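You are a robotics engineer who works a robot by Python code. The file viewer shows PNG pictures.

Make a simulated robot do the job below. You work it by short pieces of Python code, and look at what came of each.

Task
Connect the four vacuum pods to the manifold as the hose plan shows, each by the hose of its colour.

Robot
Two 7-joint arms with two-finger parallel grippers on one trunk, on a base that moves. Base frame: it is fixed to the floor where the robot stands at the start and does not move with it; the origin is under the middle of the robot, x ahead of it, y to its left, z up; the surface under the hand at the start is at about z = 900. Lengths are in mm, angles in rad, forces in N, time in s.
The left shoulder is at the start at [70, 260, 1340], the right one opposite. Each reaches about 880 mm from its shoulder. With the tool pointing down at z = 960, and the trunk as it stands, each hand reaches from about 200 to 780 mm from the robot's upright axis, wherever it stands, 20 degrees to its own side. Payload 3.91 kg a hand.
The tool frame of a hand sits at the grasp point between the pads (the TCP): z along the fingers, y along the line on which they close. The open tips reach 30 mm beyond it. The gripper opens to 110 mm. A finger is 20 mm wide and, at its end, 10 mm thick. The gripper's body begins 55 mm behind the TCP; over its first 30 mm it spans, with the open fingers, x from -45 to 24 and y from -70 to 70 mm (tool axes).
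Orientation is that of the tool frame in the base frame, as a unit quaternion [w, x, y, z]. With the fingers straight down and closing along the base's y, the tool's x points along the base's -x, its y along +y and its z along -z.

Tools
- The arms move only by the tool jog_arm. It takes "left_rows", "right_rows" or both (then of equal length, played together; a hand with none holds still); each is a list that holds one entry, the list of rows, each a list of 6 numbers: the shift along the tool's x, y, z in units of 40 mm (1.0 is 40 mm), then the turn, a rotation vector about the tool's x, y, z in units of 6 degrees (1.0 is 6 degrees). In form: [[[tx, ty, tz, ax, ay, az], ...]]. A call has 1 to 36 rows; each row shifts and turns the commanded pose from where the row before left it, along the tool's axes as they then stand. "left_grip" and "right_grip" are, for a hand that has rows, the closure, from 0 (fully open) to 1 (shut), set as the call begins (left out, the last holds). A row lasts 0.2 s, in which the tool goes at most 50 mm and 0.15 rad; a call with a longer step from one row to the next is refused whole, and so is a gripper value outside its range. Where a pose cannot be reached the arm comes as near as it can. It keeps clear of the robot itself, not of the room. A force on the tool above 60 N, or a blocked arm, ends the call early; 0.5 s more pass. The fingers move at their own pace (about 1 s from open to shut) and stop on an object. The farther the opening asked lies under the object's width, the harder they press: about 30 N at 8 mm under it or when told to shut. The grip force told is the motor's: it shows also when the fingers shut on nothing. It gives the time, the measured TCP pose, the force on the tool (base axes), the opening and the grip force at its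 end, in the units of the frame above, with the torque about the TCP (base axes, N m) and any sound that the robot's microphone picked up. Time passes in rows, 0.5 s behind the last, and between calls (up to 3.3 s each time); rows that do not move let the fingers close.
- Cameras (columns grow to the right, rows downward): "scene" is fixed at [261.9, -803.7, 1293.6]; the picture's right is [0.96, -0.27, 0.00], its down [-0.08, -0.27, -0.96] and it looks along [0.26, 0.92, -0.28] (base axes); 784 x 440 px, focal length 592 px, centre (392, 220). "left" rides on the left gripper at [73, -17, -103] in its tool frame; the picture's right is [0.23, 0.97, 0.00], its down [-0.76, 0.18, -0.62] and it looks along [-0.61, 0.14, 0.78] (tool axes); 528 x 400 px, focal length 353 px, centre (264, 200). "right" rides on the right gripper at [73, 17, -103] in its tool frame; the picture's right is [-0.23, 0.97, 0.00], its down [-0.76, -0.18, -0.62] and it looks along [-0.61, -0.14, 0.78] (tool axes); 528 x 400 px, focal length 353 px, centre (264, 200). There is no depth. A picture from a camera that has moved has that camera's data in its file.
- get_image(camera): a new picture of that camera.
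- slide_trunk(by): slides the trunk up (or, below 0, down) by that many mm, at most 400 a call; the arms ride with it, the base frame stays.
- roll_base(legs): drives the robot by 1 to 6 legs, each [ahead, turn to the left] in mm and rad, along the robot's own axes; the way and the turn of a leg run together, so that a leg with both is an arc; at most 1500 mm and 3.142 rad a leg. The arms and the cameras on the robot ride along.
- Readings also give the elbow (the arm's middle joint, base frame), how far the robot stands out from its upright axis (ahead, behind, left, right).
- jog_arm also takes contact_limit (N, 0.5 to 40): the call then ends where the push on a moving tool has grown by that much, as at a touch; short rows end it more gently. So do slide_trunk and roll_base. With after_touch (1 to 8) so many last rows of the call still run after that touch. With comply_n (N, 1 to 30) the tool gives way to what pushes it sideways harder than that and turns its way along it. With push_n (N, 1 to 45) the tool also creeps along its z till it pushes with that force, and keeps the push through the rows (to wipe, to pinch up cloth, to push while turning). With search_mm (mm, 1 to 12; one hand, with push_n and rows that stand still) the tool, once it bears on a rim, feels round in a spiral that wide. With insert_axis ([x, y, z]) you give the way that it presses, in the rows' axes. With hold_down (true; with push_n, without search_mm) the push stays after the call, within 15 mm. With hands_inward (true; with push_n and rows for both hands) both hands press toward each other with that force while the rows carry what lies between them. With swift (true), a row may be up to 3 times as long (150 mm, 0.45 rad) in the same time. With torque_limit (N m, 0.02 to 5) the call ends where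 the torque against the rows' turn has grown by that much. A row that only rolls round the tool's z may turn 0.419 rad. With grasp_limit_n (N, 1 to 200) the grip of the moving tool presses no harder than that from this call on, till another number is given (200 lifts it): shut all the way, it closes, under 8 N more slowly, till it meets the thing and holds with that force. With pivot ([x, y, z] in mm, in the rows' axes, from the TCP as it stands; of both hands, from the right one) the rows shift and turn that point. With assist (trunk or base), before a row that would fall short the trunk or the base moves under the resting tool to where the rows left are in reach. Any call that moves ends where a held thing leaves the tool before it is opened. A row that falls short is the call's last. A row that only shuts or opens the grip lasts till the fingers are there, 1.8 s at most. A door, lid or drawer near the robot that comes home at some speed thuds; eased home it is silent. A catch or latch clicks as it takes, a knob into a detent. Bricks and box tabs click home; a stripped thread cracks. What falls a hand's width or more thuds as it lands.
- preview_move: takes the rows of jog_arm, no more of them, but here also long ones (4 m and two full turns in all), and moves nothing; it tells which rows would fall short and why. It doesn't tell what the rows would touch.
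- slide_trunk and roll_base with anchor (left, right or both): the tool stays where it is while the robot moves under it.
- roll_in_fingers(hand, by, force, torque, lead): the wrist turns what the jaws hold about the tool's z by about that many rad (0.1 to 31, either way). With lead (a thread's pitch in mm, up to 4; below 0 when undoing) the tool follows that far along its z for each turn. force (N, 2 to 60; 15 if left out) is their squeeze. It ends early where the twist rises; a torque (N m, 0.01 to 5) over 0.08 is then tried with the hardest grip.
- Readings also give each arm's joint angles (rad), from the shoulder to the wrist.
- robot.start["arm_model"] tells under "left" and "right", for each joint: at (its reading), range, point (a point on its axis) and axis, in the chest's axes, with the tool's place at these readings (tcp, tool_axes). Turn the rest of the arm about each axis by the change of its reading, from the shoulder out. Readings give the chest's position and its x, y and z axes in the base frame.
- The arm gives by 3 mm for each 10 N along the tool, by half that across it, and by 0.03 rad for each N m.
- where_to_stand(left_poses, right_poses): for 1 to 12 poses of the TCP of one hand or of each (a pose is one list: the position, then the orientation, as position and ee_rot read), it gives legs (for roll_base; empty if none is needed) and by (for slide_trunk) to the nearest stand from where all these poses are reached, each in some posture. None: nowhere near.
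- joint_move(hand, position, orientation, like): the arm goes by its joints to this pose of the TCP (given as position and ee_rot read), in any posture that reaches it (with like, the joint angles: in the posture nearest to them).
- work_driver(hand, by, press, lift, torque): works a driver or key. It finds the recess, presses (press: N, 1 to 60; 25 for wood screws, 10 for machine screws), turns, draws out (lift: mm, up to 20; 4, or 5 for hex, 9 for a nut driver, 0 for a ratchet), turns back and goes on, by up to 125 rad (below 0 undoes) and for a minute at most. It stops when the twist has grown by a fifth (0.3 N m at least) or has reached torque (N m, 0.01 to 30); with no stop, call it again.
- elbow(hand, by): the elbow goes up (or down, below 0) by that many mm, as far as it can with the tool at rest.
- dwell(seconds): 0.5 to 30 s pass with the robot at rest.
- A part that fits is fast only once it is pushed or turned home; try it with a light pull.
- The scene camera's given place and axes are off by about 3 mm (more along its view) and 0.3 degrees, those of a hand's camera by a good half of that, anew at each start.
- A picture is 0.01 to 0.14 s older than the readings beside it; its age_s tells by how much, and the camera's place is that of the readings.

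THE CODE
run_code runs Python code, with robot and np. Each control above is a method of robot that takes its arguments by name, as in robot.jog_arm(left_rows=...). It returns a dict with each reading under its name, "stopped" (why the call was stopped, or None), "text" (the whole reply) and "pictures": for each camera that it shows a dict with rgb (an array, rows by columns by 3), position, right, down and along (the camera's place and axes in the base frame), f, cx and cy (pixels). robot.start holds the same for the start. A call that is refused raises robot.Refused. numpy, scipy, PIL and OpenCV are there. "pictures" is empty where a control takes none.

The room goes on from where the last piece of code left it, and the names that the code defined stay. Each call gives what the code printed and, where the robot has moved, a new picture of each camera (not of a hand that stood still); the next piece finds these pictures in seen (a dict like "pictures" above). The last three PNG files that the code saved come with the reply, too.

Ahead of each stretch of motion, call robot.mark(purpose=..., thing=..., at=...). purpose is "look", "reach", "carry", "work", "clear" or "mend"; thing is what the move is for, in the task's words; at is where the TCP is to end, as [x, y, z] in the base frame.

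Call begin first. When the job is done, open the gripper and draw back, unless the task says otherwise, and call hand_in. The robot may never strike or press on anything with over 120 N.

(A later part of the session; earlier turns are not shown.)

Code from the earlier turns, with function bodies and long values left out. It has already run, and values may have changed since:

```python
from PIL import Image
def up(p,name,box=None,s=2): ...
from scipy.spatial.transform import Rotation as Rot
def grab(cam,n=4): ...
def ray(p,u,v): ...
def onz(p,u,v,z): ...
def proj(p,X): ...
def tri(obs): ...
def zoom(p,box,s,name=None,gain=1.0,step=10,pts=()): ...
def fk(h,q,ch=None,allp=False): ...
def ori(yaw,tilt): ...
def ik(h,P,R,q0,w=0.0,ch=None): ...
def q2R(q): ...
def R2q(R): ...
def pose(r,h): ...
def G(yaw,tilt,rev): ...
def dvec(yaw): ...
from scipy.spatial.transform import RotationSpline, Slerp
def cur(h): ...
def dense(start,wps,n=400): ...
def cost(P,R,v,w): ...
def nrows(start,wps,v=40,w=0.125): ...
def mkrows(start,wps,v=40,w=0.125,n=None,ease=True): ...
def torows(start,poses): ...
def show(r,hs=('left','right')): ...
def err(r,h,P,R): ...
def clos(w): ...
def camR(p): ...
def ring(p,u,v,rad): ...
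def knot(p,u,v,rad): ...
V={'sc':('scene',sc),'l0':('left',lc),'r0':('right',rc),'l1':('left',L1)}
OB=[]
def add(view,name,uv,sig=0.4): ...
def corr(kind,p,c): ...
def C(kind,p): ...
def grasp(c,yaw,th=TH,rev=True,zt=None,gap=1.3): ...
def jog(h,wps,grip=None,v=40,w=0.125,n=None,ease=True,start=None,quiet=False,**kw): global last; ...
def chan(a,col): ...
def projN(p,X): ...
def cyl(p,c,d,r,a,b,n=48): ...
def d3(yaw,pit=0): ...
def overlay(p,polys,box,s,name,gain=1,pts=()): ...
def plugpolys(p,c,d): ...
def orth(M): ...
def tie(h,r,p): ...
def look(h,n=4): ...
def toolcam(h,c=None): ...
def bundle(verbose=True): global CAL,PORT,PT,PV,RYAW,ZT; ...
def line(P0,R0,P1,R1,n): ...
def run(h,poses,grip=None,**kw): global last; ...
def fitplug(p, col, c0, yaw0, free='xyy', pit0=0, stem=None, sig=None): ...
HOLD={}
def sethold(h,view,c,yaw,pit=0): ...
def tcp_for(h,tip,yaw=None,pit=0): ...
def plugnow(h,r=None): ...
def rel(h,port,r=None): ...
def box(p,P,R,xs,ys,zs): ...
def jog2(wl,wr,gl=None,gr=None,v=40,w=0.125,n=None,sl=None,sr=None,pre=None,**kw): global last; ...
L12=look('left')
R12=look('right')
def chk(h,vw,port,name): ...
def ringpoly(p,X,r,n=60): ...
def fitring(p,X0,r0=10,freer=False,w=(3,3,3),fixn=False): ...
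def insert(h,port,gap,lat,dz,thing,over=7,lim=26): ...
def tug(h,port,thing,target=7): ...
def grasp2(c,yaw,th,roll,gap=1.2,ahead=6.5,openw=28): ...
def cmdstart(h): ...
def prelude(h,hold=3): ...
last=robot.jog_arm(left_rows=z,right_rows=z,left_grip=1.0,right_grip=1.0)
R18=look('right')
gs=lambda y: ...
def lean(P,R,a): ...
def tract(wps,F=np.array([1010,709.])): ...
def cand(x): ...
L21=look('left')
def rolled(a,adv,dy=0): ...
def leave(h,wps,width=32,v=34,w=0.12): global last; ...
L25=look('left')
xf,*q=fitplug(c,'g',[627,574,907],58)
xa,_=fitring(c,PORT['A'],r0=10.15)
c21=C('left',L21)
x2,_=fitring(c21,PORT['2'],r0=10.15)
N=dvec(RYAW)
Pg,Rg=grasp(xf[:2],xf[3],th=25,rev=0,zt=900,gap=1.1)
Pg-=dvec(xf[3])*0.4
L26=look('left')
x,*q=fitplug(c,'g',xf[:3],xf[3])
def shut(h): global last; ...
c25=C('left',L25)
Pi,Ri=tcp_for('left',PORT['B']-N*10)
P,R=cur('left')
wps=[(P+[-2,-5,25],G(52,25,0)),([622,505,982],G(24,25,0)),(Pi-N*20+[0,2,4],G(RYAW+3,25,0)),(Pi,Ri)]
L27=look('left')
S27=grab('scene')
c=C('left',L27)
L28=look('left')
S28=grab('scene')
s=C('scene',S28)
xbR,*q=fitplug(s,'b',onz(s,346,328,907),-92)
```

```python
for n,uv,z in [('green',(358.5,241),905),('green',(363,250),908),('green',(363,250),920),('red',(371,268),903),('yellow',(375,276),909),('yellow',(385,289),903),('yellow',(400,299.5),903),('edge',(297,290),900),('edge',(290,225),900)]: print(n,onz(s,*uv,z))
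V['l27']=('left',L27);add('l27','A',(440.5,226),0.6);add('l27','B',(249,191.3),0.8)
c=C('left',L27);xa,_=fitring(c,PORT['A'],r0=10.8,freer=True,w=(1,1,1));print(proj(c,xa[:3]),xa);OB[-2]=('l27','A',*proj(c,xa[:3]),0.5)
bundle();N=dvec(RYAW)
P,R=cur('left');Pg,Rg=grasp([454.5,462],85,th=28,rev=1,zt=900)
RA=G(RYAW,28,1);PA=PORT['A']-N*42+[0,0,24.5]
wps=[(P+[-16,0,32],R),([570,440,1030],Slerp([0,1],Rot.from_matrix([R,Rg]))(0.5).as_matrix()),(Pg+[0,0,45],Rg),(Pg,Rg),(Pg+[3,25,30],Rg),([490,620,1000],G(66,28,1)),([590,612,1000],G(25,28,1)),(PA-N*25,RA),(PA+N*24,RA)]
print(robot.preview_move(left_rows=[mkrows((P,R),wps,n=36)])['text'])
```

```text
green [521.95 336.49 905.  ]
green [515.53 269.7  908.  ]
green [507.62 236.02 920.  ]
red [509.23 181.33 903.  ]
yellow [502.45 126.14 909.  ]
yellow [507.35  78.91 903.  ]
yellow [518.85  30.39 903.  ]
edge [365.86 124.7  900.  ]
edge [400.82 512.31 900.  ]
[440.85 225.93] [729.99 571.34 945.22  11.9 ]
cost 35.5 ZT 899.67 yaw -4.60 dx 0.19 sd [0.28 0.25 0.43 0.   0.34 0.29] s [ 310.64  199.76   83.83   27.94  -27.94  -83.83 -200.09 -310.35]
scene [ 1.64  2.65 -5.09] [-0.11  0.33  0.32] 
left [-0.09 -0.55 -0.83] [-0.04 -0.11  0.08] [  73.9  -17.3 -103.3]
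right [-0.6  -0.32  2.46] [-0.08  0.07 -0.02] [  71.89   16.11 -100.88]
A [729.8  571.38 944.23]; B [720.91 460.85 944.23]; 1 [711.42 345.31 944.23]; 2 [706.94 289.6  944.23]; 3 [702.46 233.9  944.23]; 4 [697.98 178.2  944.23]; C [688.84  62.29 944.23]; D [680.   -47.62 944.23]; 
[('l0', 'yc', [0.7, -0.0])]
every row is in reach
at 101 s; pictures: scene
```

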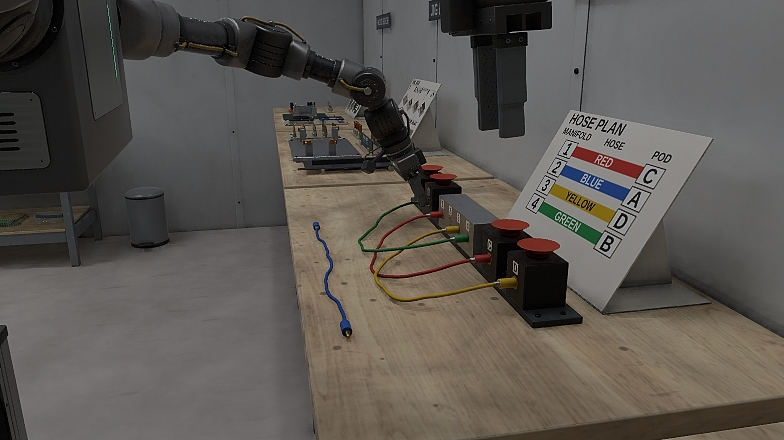

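```python
robot.mark(purpose='reach',thing='blue hose, left plug (after letting go at pod B)',at=[float(v) for v in Pg])
leave('left',wps[:3])
L29=look('left');c=C('left',L29)
xb,*q=fitplug(c,'b',[454.5,462,907],85);print(xb,q)
overlay(c,plugpolys(c,xb[:3],d3(xb[3])),(150,20,380,260),4,'a.png')
```

```text
t 105.2 stopped: None
left [454.9 451.4 977.7] F [0.3, 0.1, -0.7] M [0.01, 0.02, -0.03] w 32.4 g 0.1 q [ 1.7   0.72 -2.31  1.89 -1.36 -0.34  1.11]
  > left joints allow a turn about the tool's z of: [4.014, -1.92]
21 rows; err [1.52 2.15 0.55] [0.03 0.41 0.01]
[455.39 461.95 907.    85.43   0.  ] [np.float64(-0.0020133621842717275), np.float64(0.0029882297099561583), 90]
at 105 s; pictures: scene, left, a.png
```

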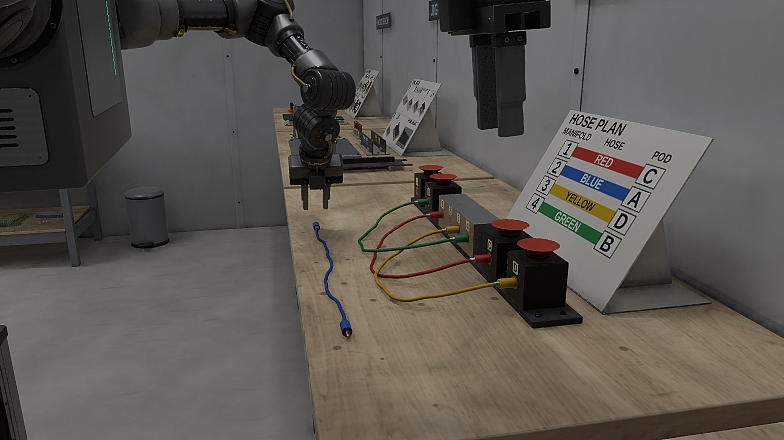

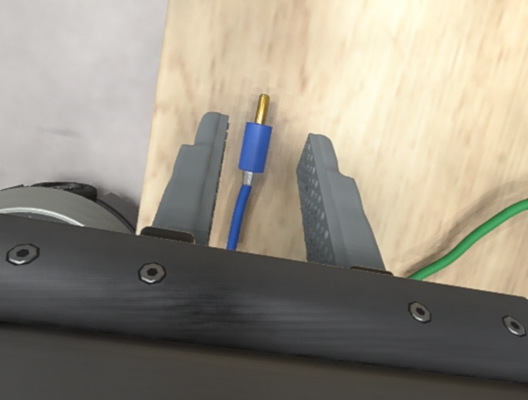

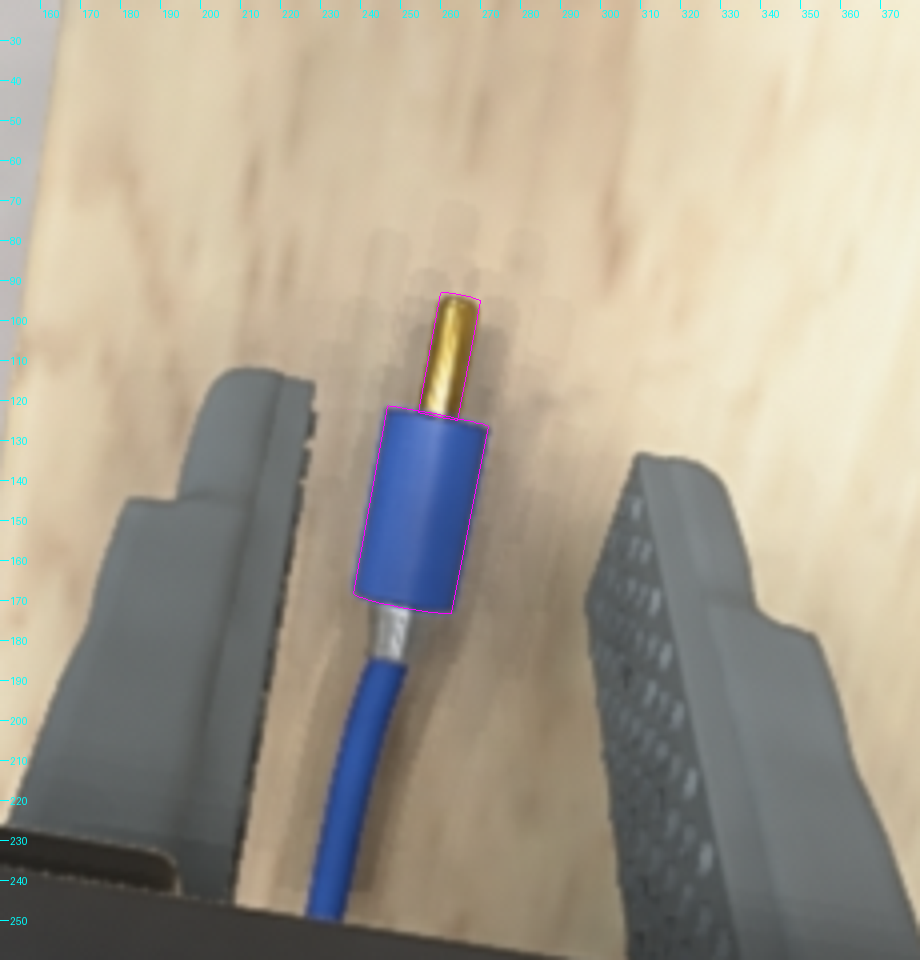

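```python
Pg,Rg=grasp(xb[:2],xb[3],th=28,rev=1,zt=900,gap=1.1);Pg-=dvec(xb[3])*0.3
jog('left',[(Pg,Rg)],n=6)
L30=look('left');c=C('left',L30);x,*q=fitplug(c,'b',xb[:3],xb[3]);it=L30['R'].T@(x[:3]-L30['P']);xz=fitplug(c,'b',xb[:3],xb[3],free='xyzy')[0];print(x,q,'in tool',it,xz)
assert abs(it[1])<2 and it[0]>-1.9 and it[0]<2.5 and 25<it[2]<29
shut('left');sethold('left',L30,[x[0],x[1],(907+xz[2]+0.3)/2],x[3])
Pi,Ri=tcp_for('left',PORT['A']-N*10);P,R=cur('left')
wps=[(P+[2,25,30],R),([488,618,1000],G(66,28,1)),([590,612,998],G(27,28,1)),(Pi-N*20+[0,3,4],G(RYAW+3,28,1)),(Pi,Ri)]
print(robot.preview_move(left_rows=[mkrows((P,R),wps+[(Pi+N*34,Ri)],v=30,w=0.11)])['text'])
robot.mark(purpose='carry',thing='blue hose to pod A',at=[float(v) for v in Pi+N*26])
jog('left',wps,v=28,w=0.11)
L31=look('left');S31=grab('scene');print(rel('left','A'))
chk('left',L31,'A','a.png')
s=C('scene',S31);overlay(s,plugpolys(s,*plugnow('left')),(385,168,440,213),18,'c.png',gain=2.2,pts=[proj(s,PORT[k]) for k in 'A'])
```

```text
t 106.8 stopped: None
left [453.  447.5 933.2] F [-0.1, 0.7, 0.1] M [-0.01, -0.01, 0.04] w 32.4 g 0.1 q [ 1.59  0.69 -2.31  1.8  -1.29 -0.39  1.1 ]
  > left joints allow a turn about the tool's z of: [4.014, -1.92]
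6 rows; err [-1.35 -1.39  1.25] [-0.08  0.16  0.27]
[453.12 460.98 907.    85.7    0.  ] [np.float64(0.24389428255619805), np.float64(0.2530912826475742), 90] in tool [-0.38 -0.83 29.45] [453.15 460.96 906.56  85.73   0.  ]
Traceback (most recent call last):
  File "code56", line 5, in <module>
    assert abs(it[1])<2 and it[0]>-1.9 and it[0]<2.5 and 25<it[2]<29
           ^^^^^^^^^^^^^^^^^^^^^^^^^^^^^^^^^^^^^^^^^^^^^^^^^^^^^^^^^
AssertionError
at 107 s; pictures: scene, left
```

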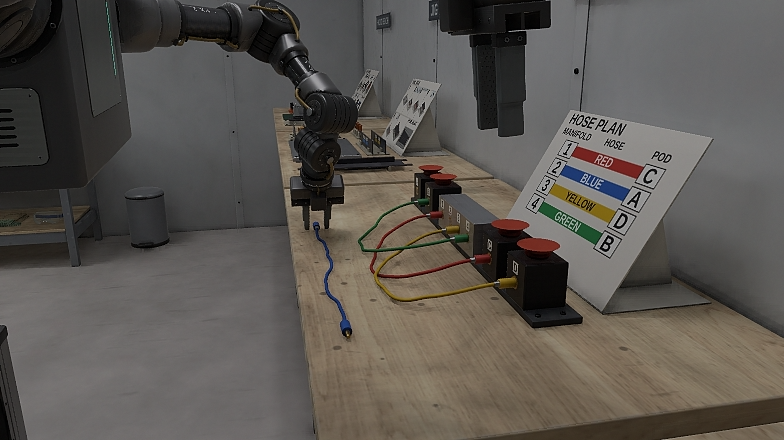

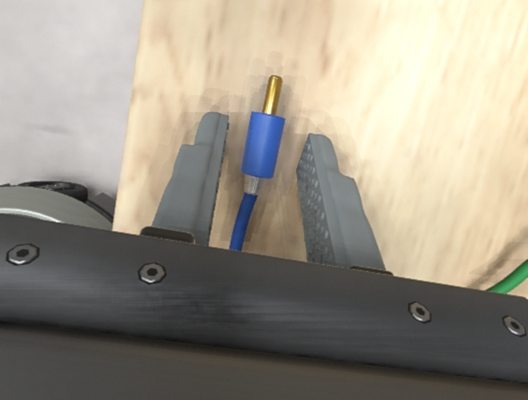

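```python
P,R=cur('left');e=P+[0,0,-1.4]+R[:,1]*-0.7+dvec(85.7)*0.4
run('left',[(e,R)]*4,grip=1.0);assert 12<last['left_grip_width']<15
L30b=look('left');c=C('left',L30b)
# plug still lies on the table: place it by its known height, and by the shift of the table's grain since the last view
a=onz(c,*proj(C('left',L30),x[:3]),907)
vw=dict(P=L30['P']+(e-P),R=L30['R']);sethold('left',vw,[x[0],x[1],906.8],x[3]);print('by reading',L30b['R'].T@(x[:3]-L30b['P']))
Pi,Ri=tcp_for('left',PORT['A']-N*10);P,R=cur('left')
wps=[(P+[2,25,30],R),([488,618,1000],G(66,28,1)),([590,612,998],G(27,28,1)),(Pi-N*20+[0,3,4],G(RYAW+3,28,1)),(Pi,Ri)]
print(robot.preview_move(left_rows=[mkrows((P,R),wps+[(Pi+N*34,Ri)],v=30,w=0.11)])['text'])
robot.mark(purpose='carry',thing='blue hose to pod A',at=[float(v) for v in Pi+N*26])
jog('left',wps,v=28,w=0.11)
L31=look('left');S31=grab('scene');print(rel('left','A'))
chk('left',L31,'A','a.png')
s=C('scene',S31);overlay(s,plugpolys(s,*plugnow('left')),(385,168,440,213),18,'c.png',gain=2.2,pts=[proj(s,PORT[k]) for k in 'A'])
```

```text
t 107.7 stopped: None
left [453.5 448.5 931.9] F [-0.2, 1.2, 0.2] M [-0.02, 0.01, 0.03] w 13.1 g 30.1 q [ 1.58  0.69 -2.31  1.8  -1.29 -0.4   1.09]
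  > left joints allow a turn about the tool's z of: [4.014, -1.92]
hold [-0.18  0.   28.2 ] [0.88 0.   0.47] tilt 27.927209851758818
by reading [-0.72 -1.23 27.82]
every row is in reach
t 112.6 stopped: None
left [676.5 574.4 968.4] F [0.1, -1.3, -0.7] M [0.0, -0.03, 0.02] w 13.1 g 29.8 q [ 1.5   0.84 -2.16  0.88 -0.52  0.28 -1.34]
  > left joints allow a turn about the tool's z of: [1.92, -6.283]
21 rows; err [-1.41 -1.15 -0.83] [-0.18 -0.22  0.07]
[-11.21  -1.28  -0.66]
A [281.27  47.63]
at 113 s; pictures: scene, left, a.png, c.png
```

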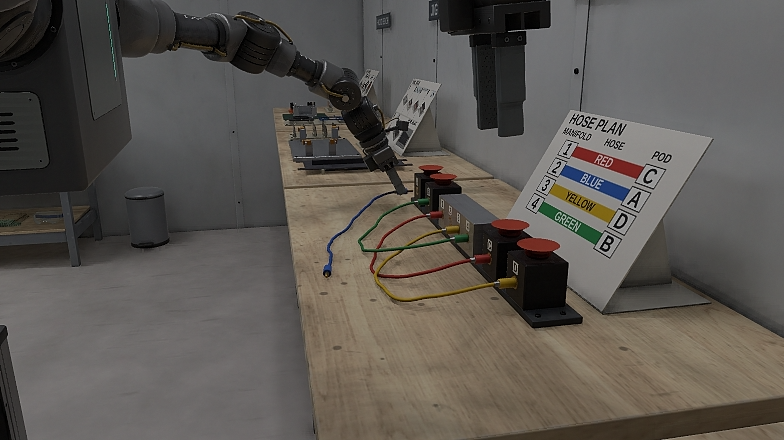

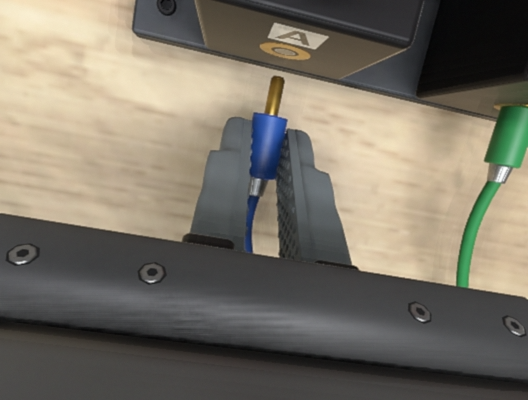

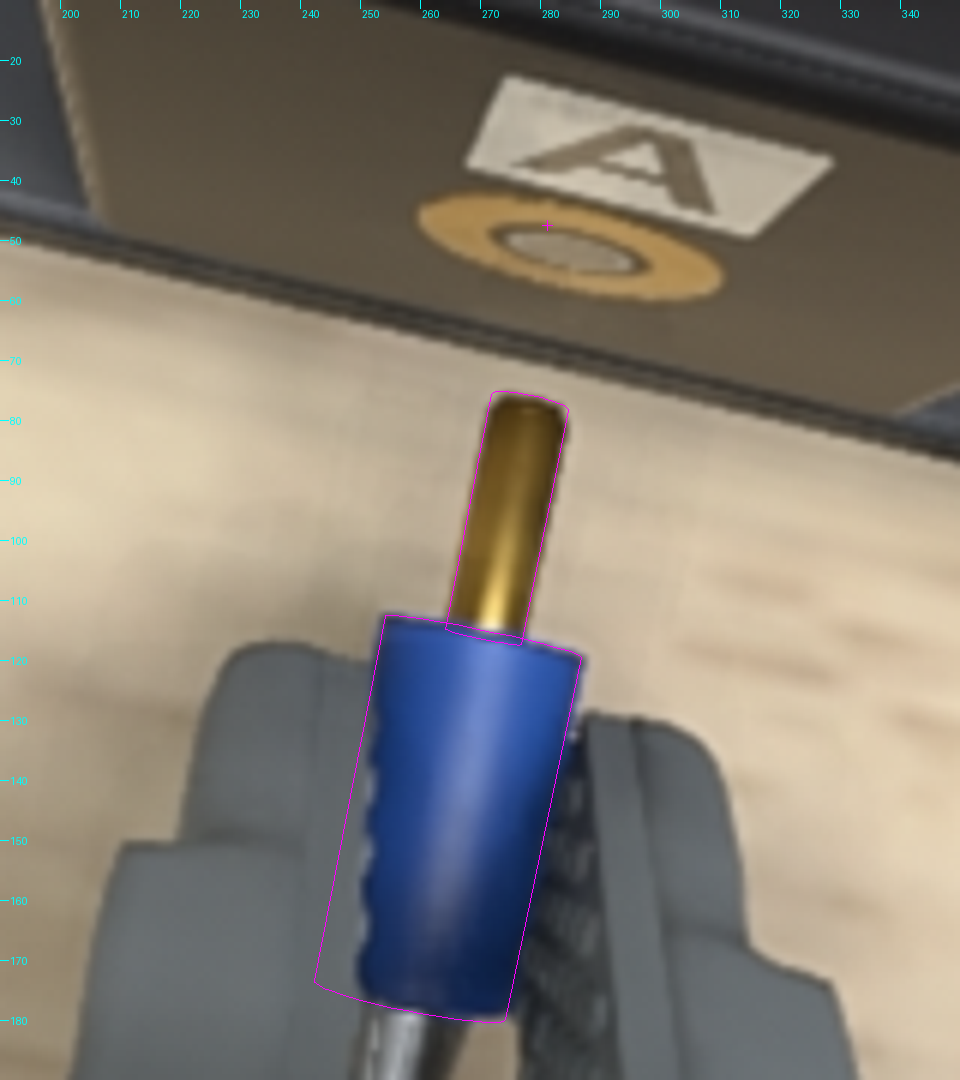

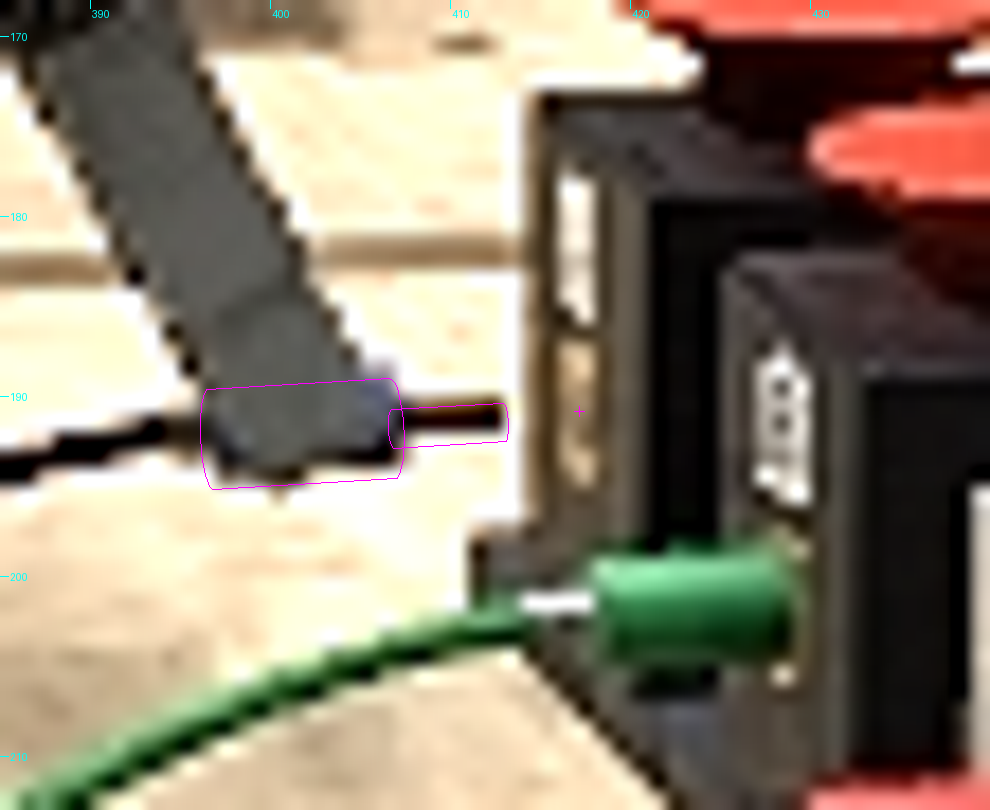

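```python
insert('left','A',10.0,-0.9,-0.3,'push blue plug into pod A')
if 'snap' in last['text']: tug('left','A','light pull on blue plug in pod A')
L32=look('left');zoom(L32,(200,60,360,200),5,'a.png')
S32=grab('scene');s=C('scene',S32)
zoom(S32,(300,190,460,310),6,'b.png',gain=1.7)
```

```text
t 116.5 stopped: None
left [703.7 571.9 969.8] F [-13.6, -1.5, 0.4] M [-0.04, 0.29, -0.1] w 13.1 g 30.1 q [ 1.45  0.7  -2.18  0.61 -0.52  0.43 -1.34]
  > left joints allow a turn about the tool's z of: [1.92, -4.887]
  > heard: snap
[15.68 -1.54  0.04]
t 118.4 stopped: None
left [702.3 572.6 968.8] F [3.9, 1.5, -0.2] M [0.03, -0.11, 0.05] w 13.1 g 29.9 q [ 1.46  0.74 -2.16  0.69 -0.51  0.37 -1.34]
  > left joints allow a turn about the tool's z of: [1.92, -5.585]
[14.74 -0.94 -0.1 ]
at 118 s; pictures: scene, left, a.png, b.png
```

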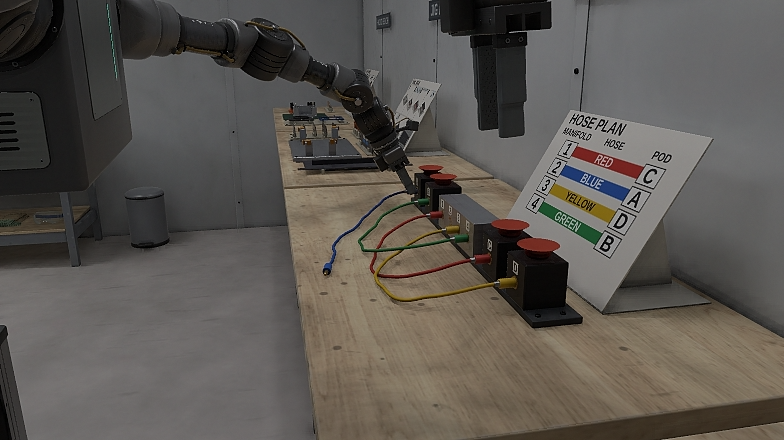

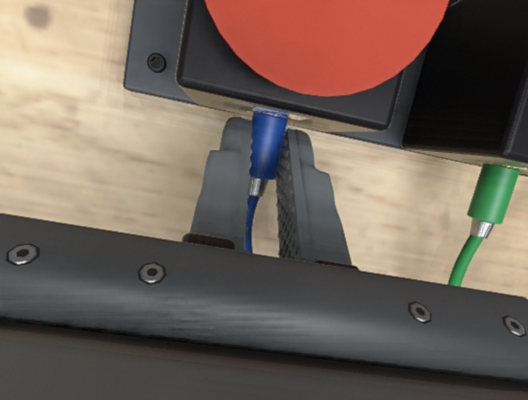

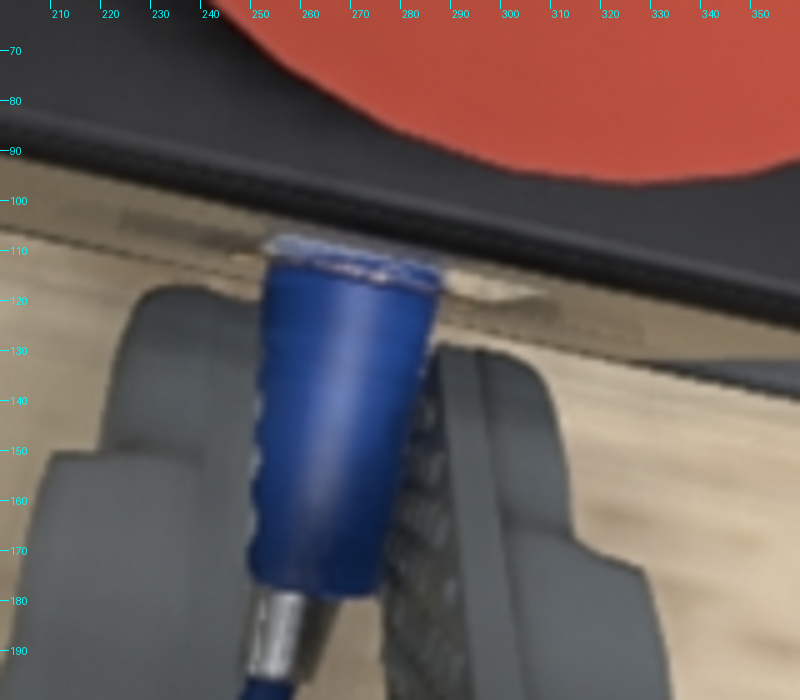

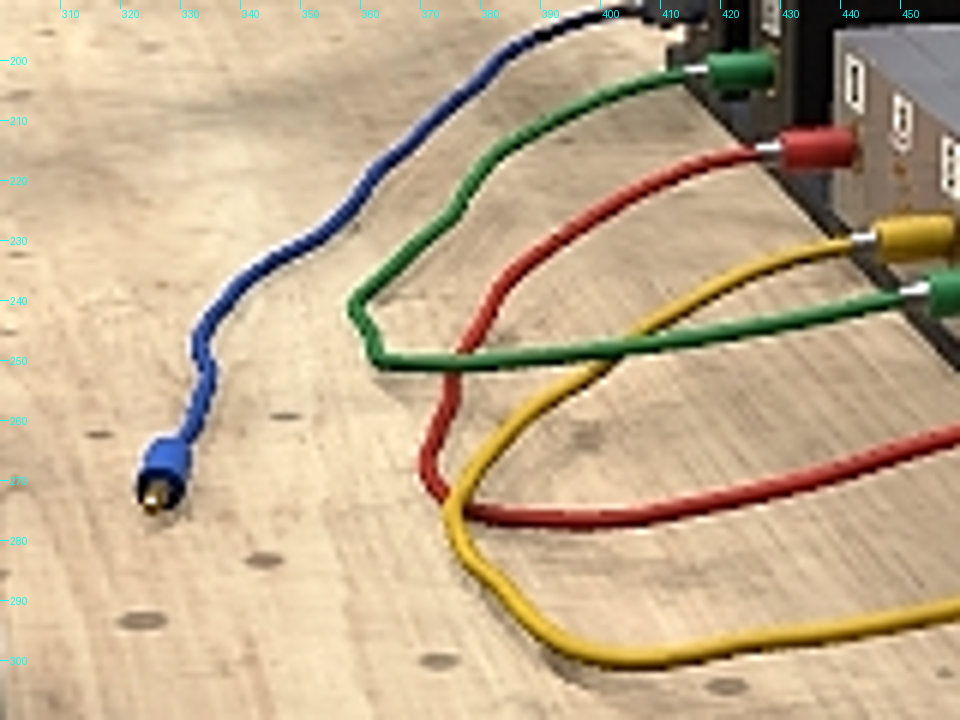

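```python
P,R=cur('left');e=P-N*2.0
run('left',[(e,R)]*3);print(rel('left','A'))
L33=look('left');a=zoom(L32,(220,80,320,160),6);b=zoom(L33,(220,80,320,160),6);im=Image.new('RGB',(1200,480));im.paste(a,(0,0));im.paste(b,(600,0));im.save('a.png')
xb,*q=fitplug(s,'b',onz(s,327.3,268.7,907),-105);print(xb,q,onz(s,325.2,273.7,907))
P,R=cur('left');Pg,Rg=grasp(xb[:2],xb[3],th=25,rev=0,zt=900)
R2=G(RYAW,25,0);P2=PORT['2']-N*42+[0,0,24.5]
wps=[(P+[-16,0,32],R),([560,410,1045],Slerp([0,1],Rot.from_matrix([R,Rg]))(0.5).as_matrix()),(Pg+[0,5,45],Rg),(Pg,Rg),(Pg+[3,3,35],Rg),([480,215,1040],G(-68,25,0)),([570,275,1030],G(-28,25,0)),(P2-N*25,R2),(P2+N*24,R2)]
print(robot.preview_move(left_rows=[mkrows((P,R),wps,n=36)])['text'])
```

```text
t 119.1 stopped: None
left [702.2 572.6 968.7] F [8.8, 2.2, -0.4] M [0.05, -0.19, 0.08] w 13.1 g 30.4 q [ 1.47  0.75 -2.16  0.71 -0.51  0.36 -1.34]
  > left joints allow a turn about the tool's z of: [1.92, -6.283]
[14.75 -0.8  -0.02]
[ 431.35  194.63  907.   -107.38    0.  ] [np.float64(-0.4275089871163402), np.float64(0.46072924914443547), 90] [421.87 167.64 907.  ]
every row is in reach
at 119 s; pictures: scene, a.png
```

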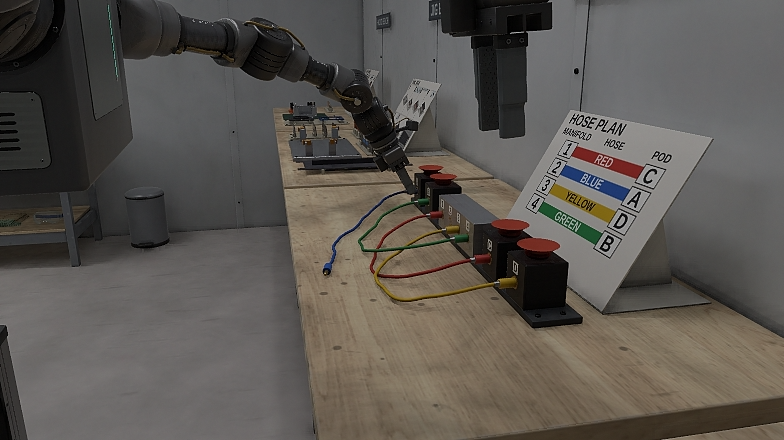

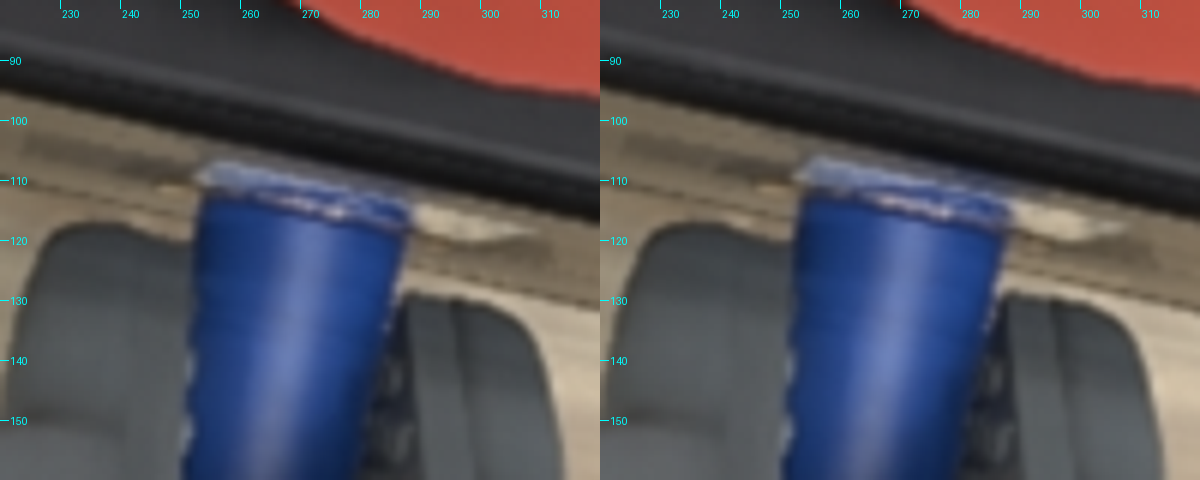

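```python
robot.mark(purpose='reach',thing='blue hose, other plug (after letting go at pod A)',at=[float(v) for v in Pg])
leave('left',wps[:3])
L34=look('left');c=C('left',L34)
xb,*q=fitplug(c,'b',xb[:3],xb[3]);print(xb,q)
overlay(c,plugpolys(c,xb[:3],d3(xb[3])),(150,20,380,260),4,'a.png')
```

```text
t 123.5 stopped: None
left [433.8 211.1 979.9] F [0.3, 0.3, -0.8] M [0.0, 0.01, -0.01] w 32.2 g 0.1 q [ 1.42  0.8  -1.78  1.95 -1.    0.1   0.81]
  > left joints allow a turn about the tool's z of: [3.84, -2.269]
20 rows; err [-1.02  0.39  2.48] [ 0.2   0.43 -0.46]
[ 430.59  187.86  907.   -107.      0.  ] [np.float64(-0.021008777541716483), np.float64(0.24869816525568922), 78]
at 124 s; pictures: scene, left, a.png
```

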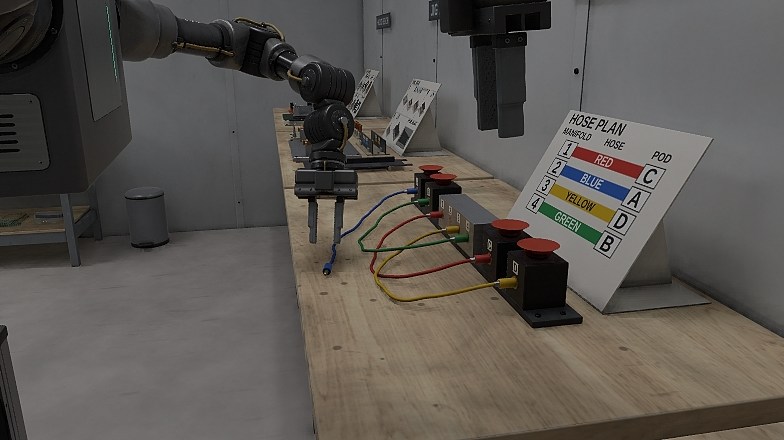

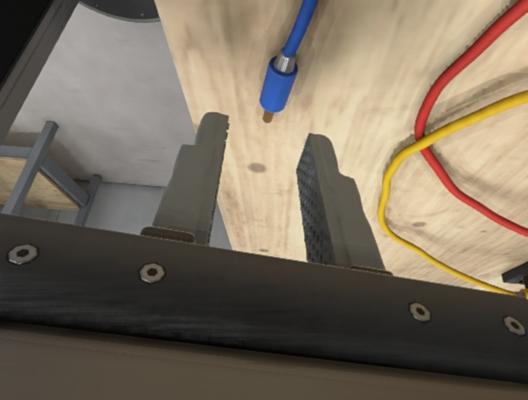

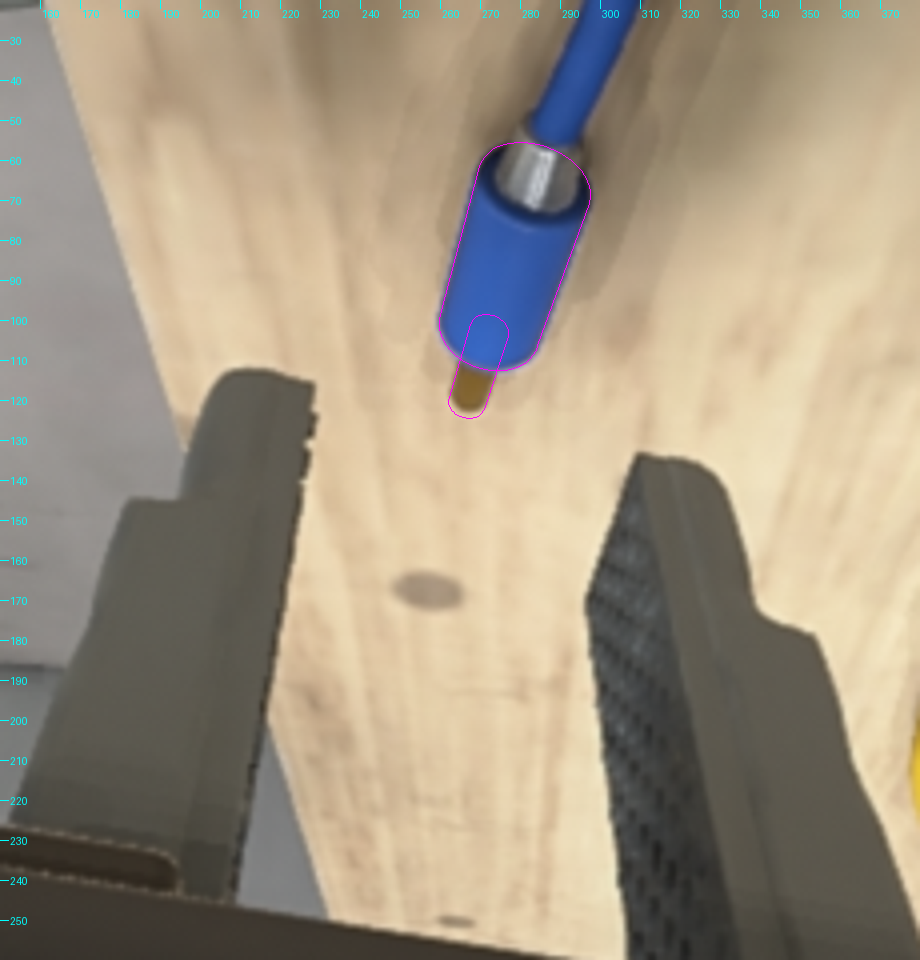

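```python
for fr in ('xyzy','all'): print(fr,fitplug(c,'b',xb[:3],xb[3],free=fr))
S34=grab('scene');s=C('scene',S34)
print(tri([(c,*proj(c,xb[:3])),(s,327.3,268.6)]),tri([(c,267.2,118.5),(s,325.2,273.7)]))
print('knot',onz(c,*knot(L34,257,167.5,13),900),onz(s,*knot(S34,323.3,293.4,6),900))
overlay(s,plugpolys(s,xb[:3],d3(xb[3])),(310,250,350,285),24,'b.png',gain=1.7)
```

```text
xyzy (array([ 430.35,  186.29,  905.38, -107.14,    0.  ]), np.float64(0.013138364275562253), np.float64(0.24229325994494388), 78)
all (array([ 430.52,  187.44,  906.61, -106.75,   -2.35]), np.float64(-0.003969522171956896), np.float64(0.2412071283937678), 78)
(array([430.15, 188.93, 907.98]), [array([-1.2, -0.1]), array([ 0.3, -0. ])]) (array([422.12, 163.97, 908.38]), [array([-1.4, -0.2]), array([ 0.5, -0. ])])
knot [407.95  97.62 900.  ] [406.74  96.96 900.  ]
at 124 s; pictures: b.png
```

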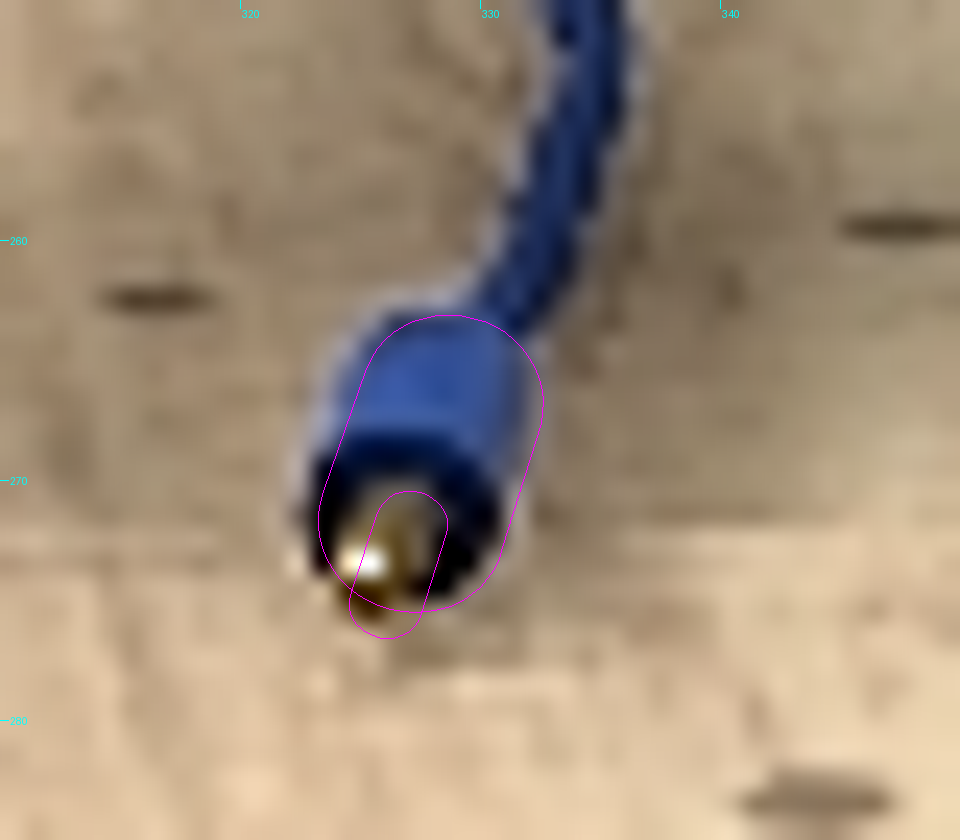

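```python
Pg,Rg=grasp([430.5,188.3],-107,th=25,rev=0,zt=900,gap=1.2);Pg-=dvec(-107)*0.4
jog('left',[(Pg,Rg)],n=6)
L35=look('left');c=C('left',L35);x,*q=fitplug(c,'b',xb[:3],xb[3]);it=L35['R'].T@(x[:3]-L35['P']);xz=fitplug(c,'b',xb[:3],xb[3],free='xyzy')[0];print(x,q,'in tool',it,xz,L35['R'].T@(xz[:3]-L35['P']))
overlay(c,plugpolys(c,x[:3],d3(x[3])),(190,80,340,250),5,'a.png')
```

```text
t 125.2 stopped: None
left [433.  200.8 931.5] F [0.6, -0.3, -0.3] M [0.01, 0.02, 0.0] w 32.2 g 0.1 q [ 1.32  0.76 -1.79  1.87 -0.94  0.02  0.75]
  > left joints allow a turn about the tool's z of: [3.84, -2.269]
6 rows; err [-1.01  1.02 -0.82] [-0.01  0.02  0.17]
[ 430.28  190.19  907.   -106.77    0.  ] [np.float64(-0.23318919498601076), np.float64(0.2547533263403352), 78] in tool [ 0.45  0.5  26.83] [ 430.03  188.63  905.95 -106.92    0.  ] [-0.52  0.72 28.44]
at 125 s; pictures: scene, left, a.png
```

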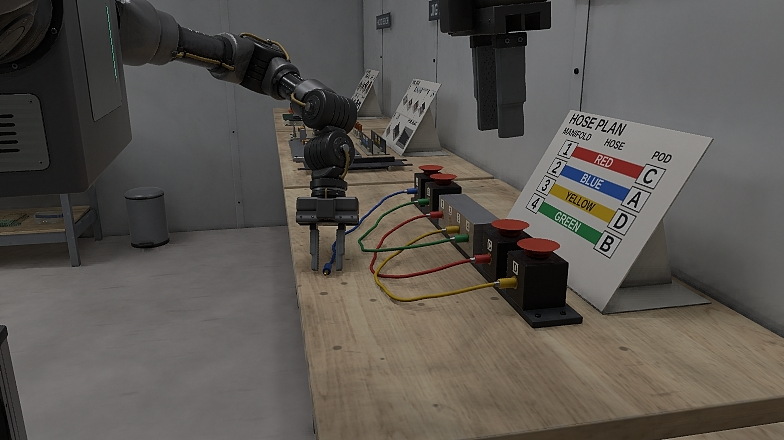

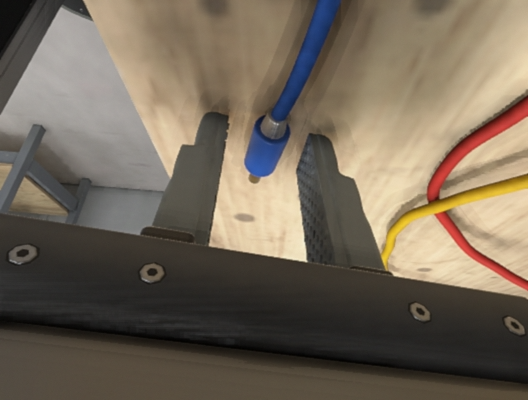

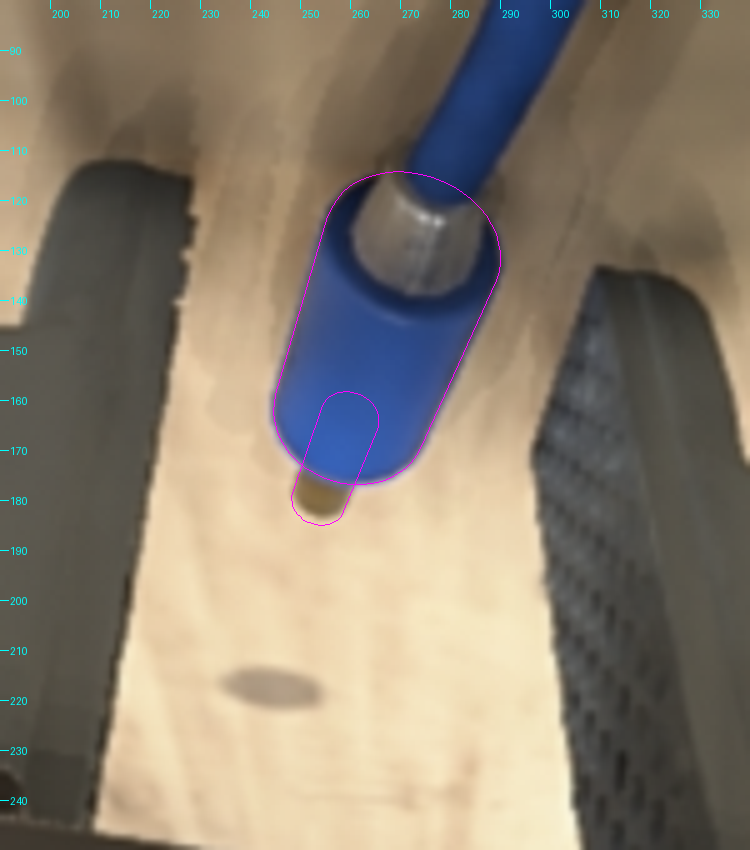

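```python
shut('left');sethold('left',L35,(x[:3]+xz[:3])/2,-106.85)
Pi,Ri=tcp_for('left',PORT['2']-N*10);P,R=cur('left')
wps=[(P+[3,3,35],G(-103,25,0)),([485,215,1035],G(-68,25,0)),([575,275,1025],G(-28,25,0)),(Pi-N*20+[0,-1,6],G(RYAW-3,25,0)),(Pi,Ri)]
print(robot.preview_move(left_rows=[mkrows((P,R),wps+[(Pi+N*34,Ri)],v=28,w=0.11)])['text'])
robot.mark(purpose='carry',thing='blue hose to manifold port 2',at=[float(v) for v in Pi+N*26])
jog('left',wps,v=28,w=0.11)
L36=look('left');S36=grab('scene');print(rel('left','2'))
c=C('left',L36);overlay(c,plugpolys(c,L36['P']+L36['R']@HOLD['left'][0],L36['R']@HOLD['left'][1])+[ringpoly(c,PORT['2'],10.15)],(190,100,340,260),6,'a.png',pts=[proj(c,PORT['2'])]);print(proj(c,PORT['2']))
s=C('scene',S36);overlay(s,plugpolys(s,*plugnow('left')),(415,198,470,243),18,'c.png',gain=2.2,pts=[proj(s,PORT[k]) for k in '2'])
```

```text
t 126.6 stopped: None
left [433.3 201.  931.7] F [0.6, 0.9, 0.0] M [-0.02, 0.01, -0.01] w 13.3 g 30.0 q [ 1.32  0.76 -1.79  1.87 -0.94  0.02  0.75]
  > left joints allow a turn about the tool's z of: [3.84, -2.269]
hold [-0.03  0.   27.63] [-0.91  0.    0.42] tilt 25.029763794612542
every row is in reach
t 130.8 stopped: None
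left [656.7 293.9 969.3] F [-0.4, -0.3, -0.8] M [-0.02, -0.02, -0.01] w 13.3 g 29.5 q [ 1.37  0.65 -1.66  1.42 -0.97 -0.39  2.15]
  > left joints allow a turn about the tool's z of: [5.585, -1.047]
19 rows; err [0.32 0.24 0.04] [-0.1  -0.06 -0.24]
[-9.67  0.05  0.09]
[249.24 188.52]
at 131 s; pictures: scene, left, a.png, c.png
```

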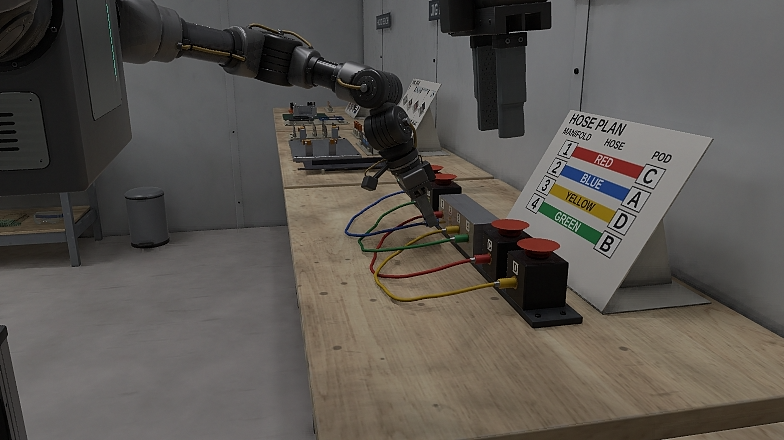

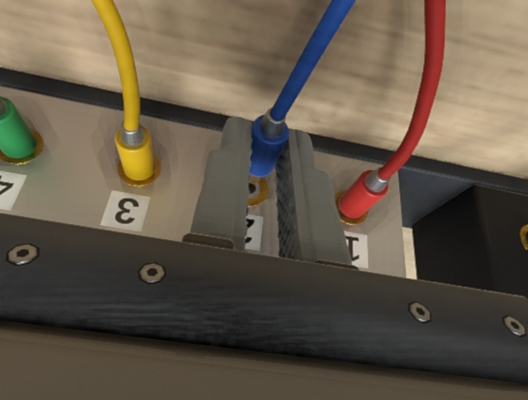

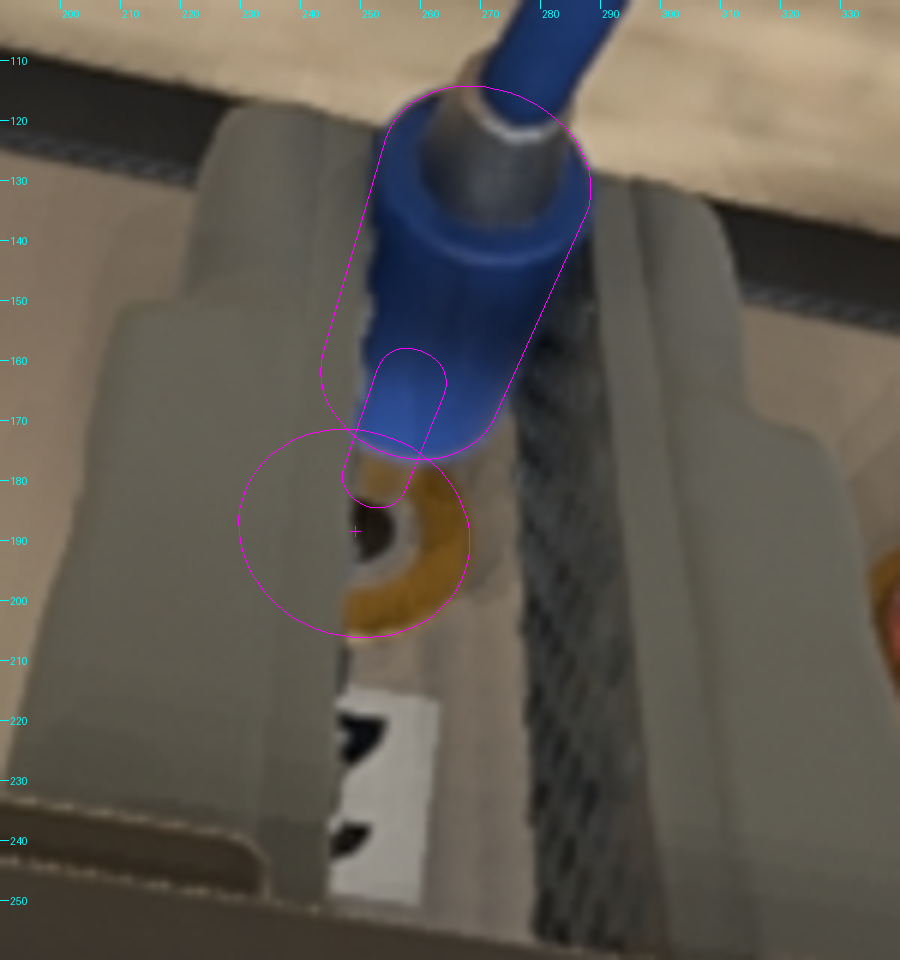

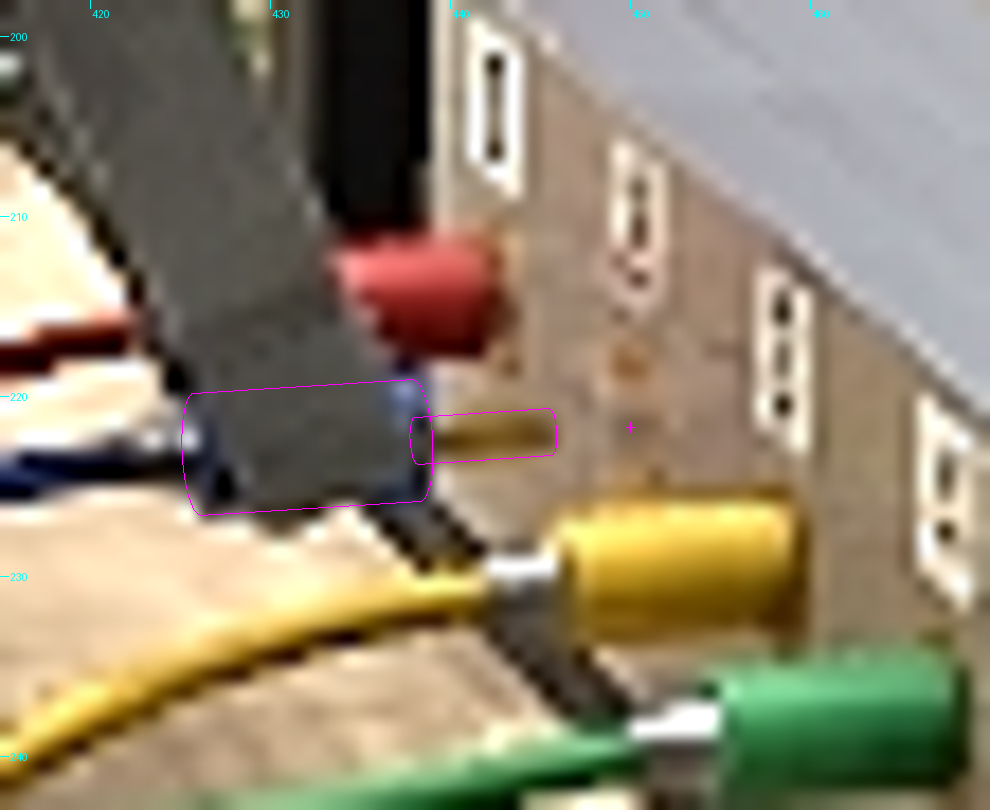

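```python
insert('left','2',9.8,0.0,0.0,'push blue plug into port 2')
if 'snap' in last['text']: tug('left','2','light pull on blue plug in port 2',target=8)
L37=look('left');zoom(L37,(0,60,420,260),3,'a.png')
```

```text
t 134.8 stopped: None
left [682.7 289.9 969.7] F [-12.4, 1.5, 2.4] M [0.05, 0.24, 0.01] w 13.3 g 29.4 q [ 1.37  0.58 -1.66  1.26 -0.97 -0.32  2.09]
  > left joints allow a turn about the tool's z of: [5.585, -4.887]
  > heard: snap
[16.31 -1.59  0.08]
t 136.0 stopped: None
left [682.3 289.9 969.3] F [5.9, 0.1, -0.9] M [0.02, -0.08, 0.01] w 13.3 g 30.1 q [ 1.37  0.6  -1.65  1.3  -0.95 -0.35  2.1 ]
  > left joints allow a turn about the tool's z of: [5.585, -4.887]
[16.31 -1.6   0.34]
at 136 s; pictures: scene, left, a.png
```

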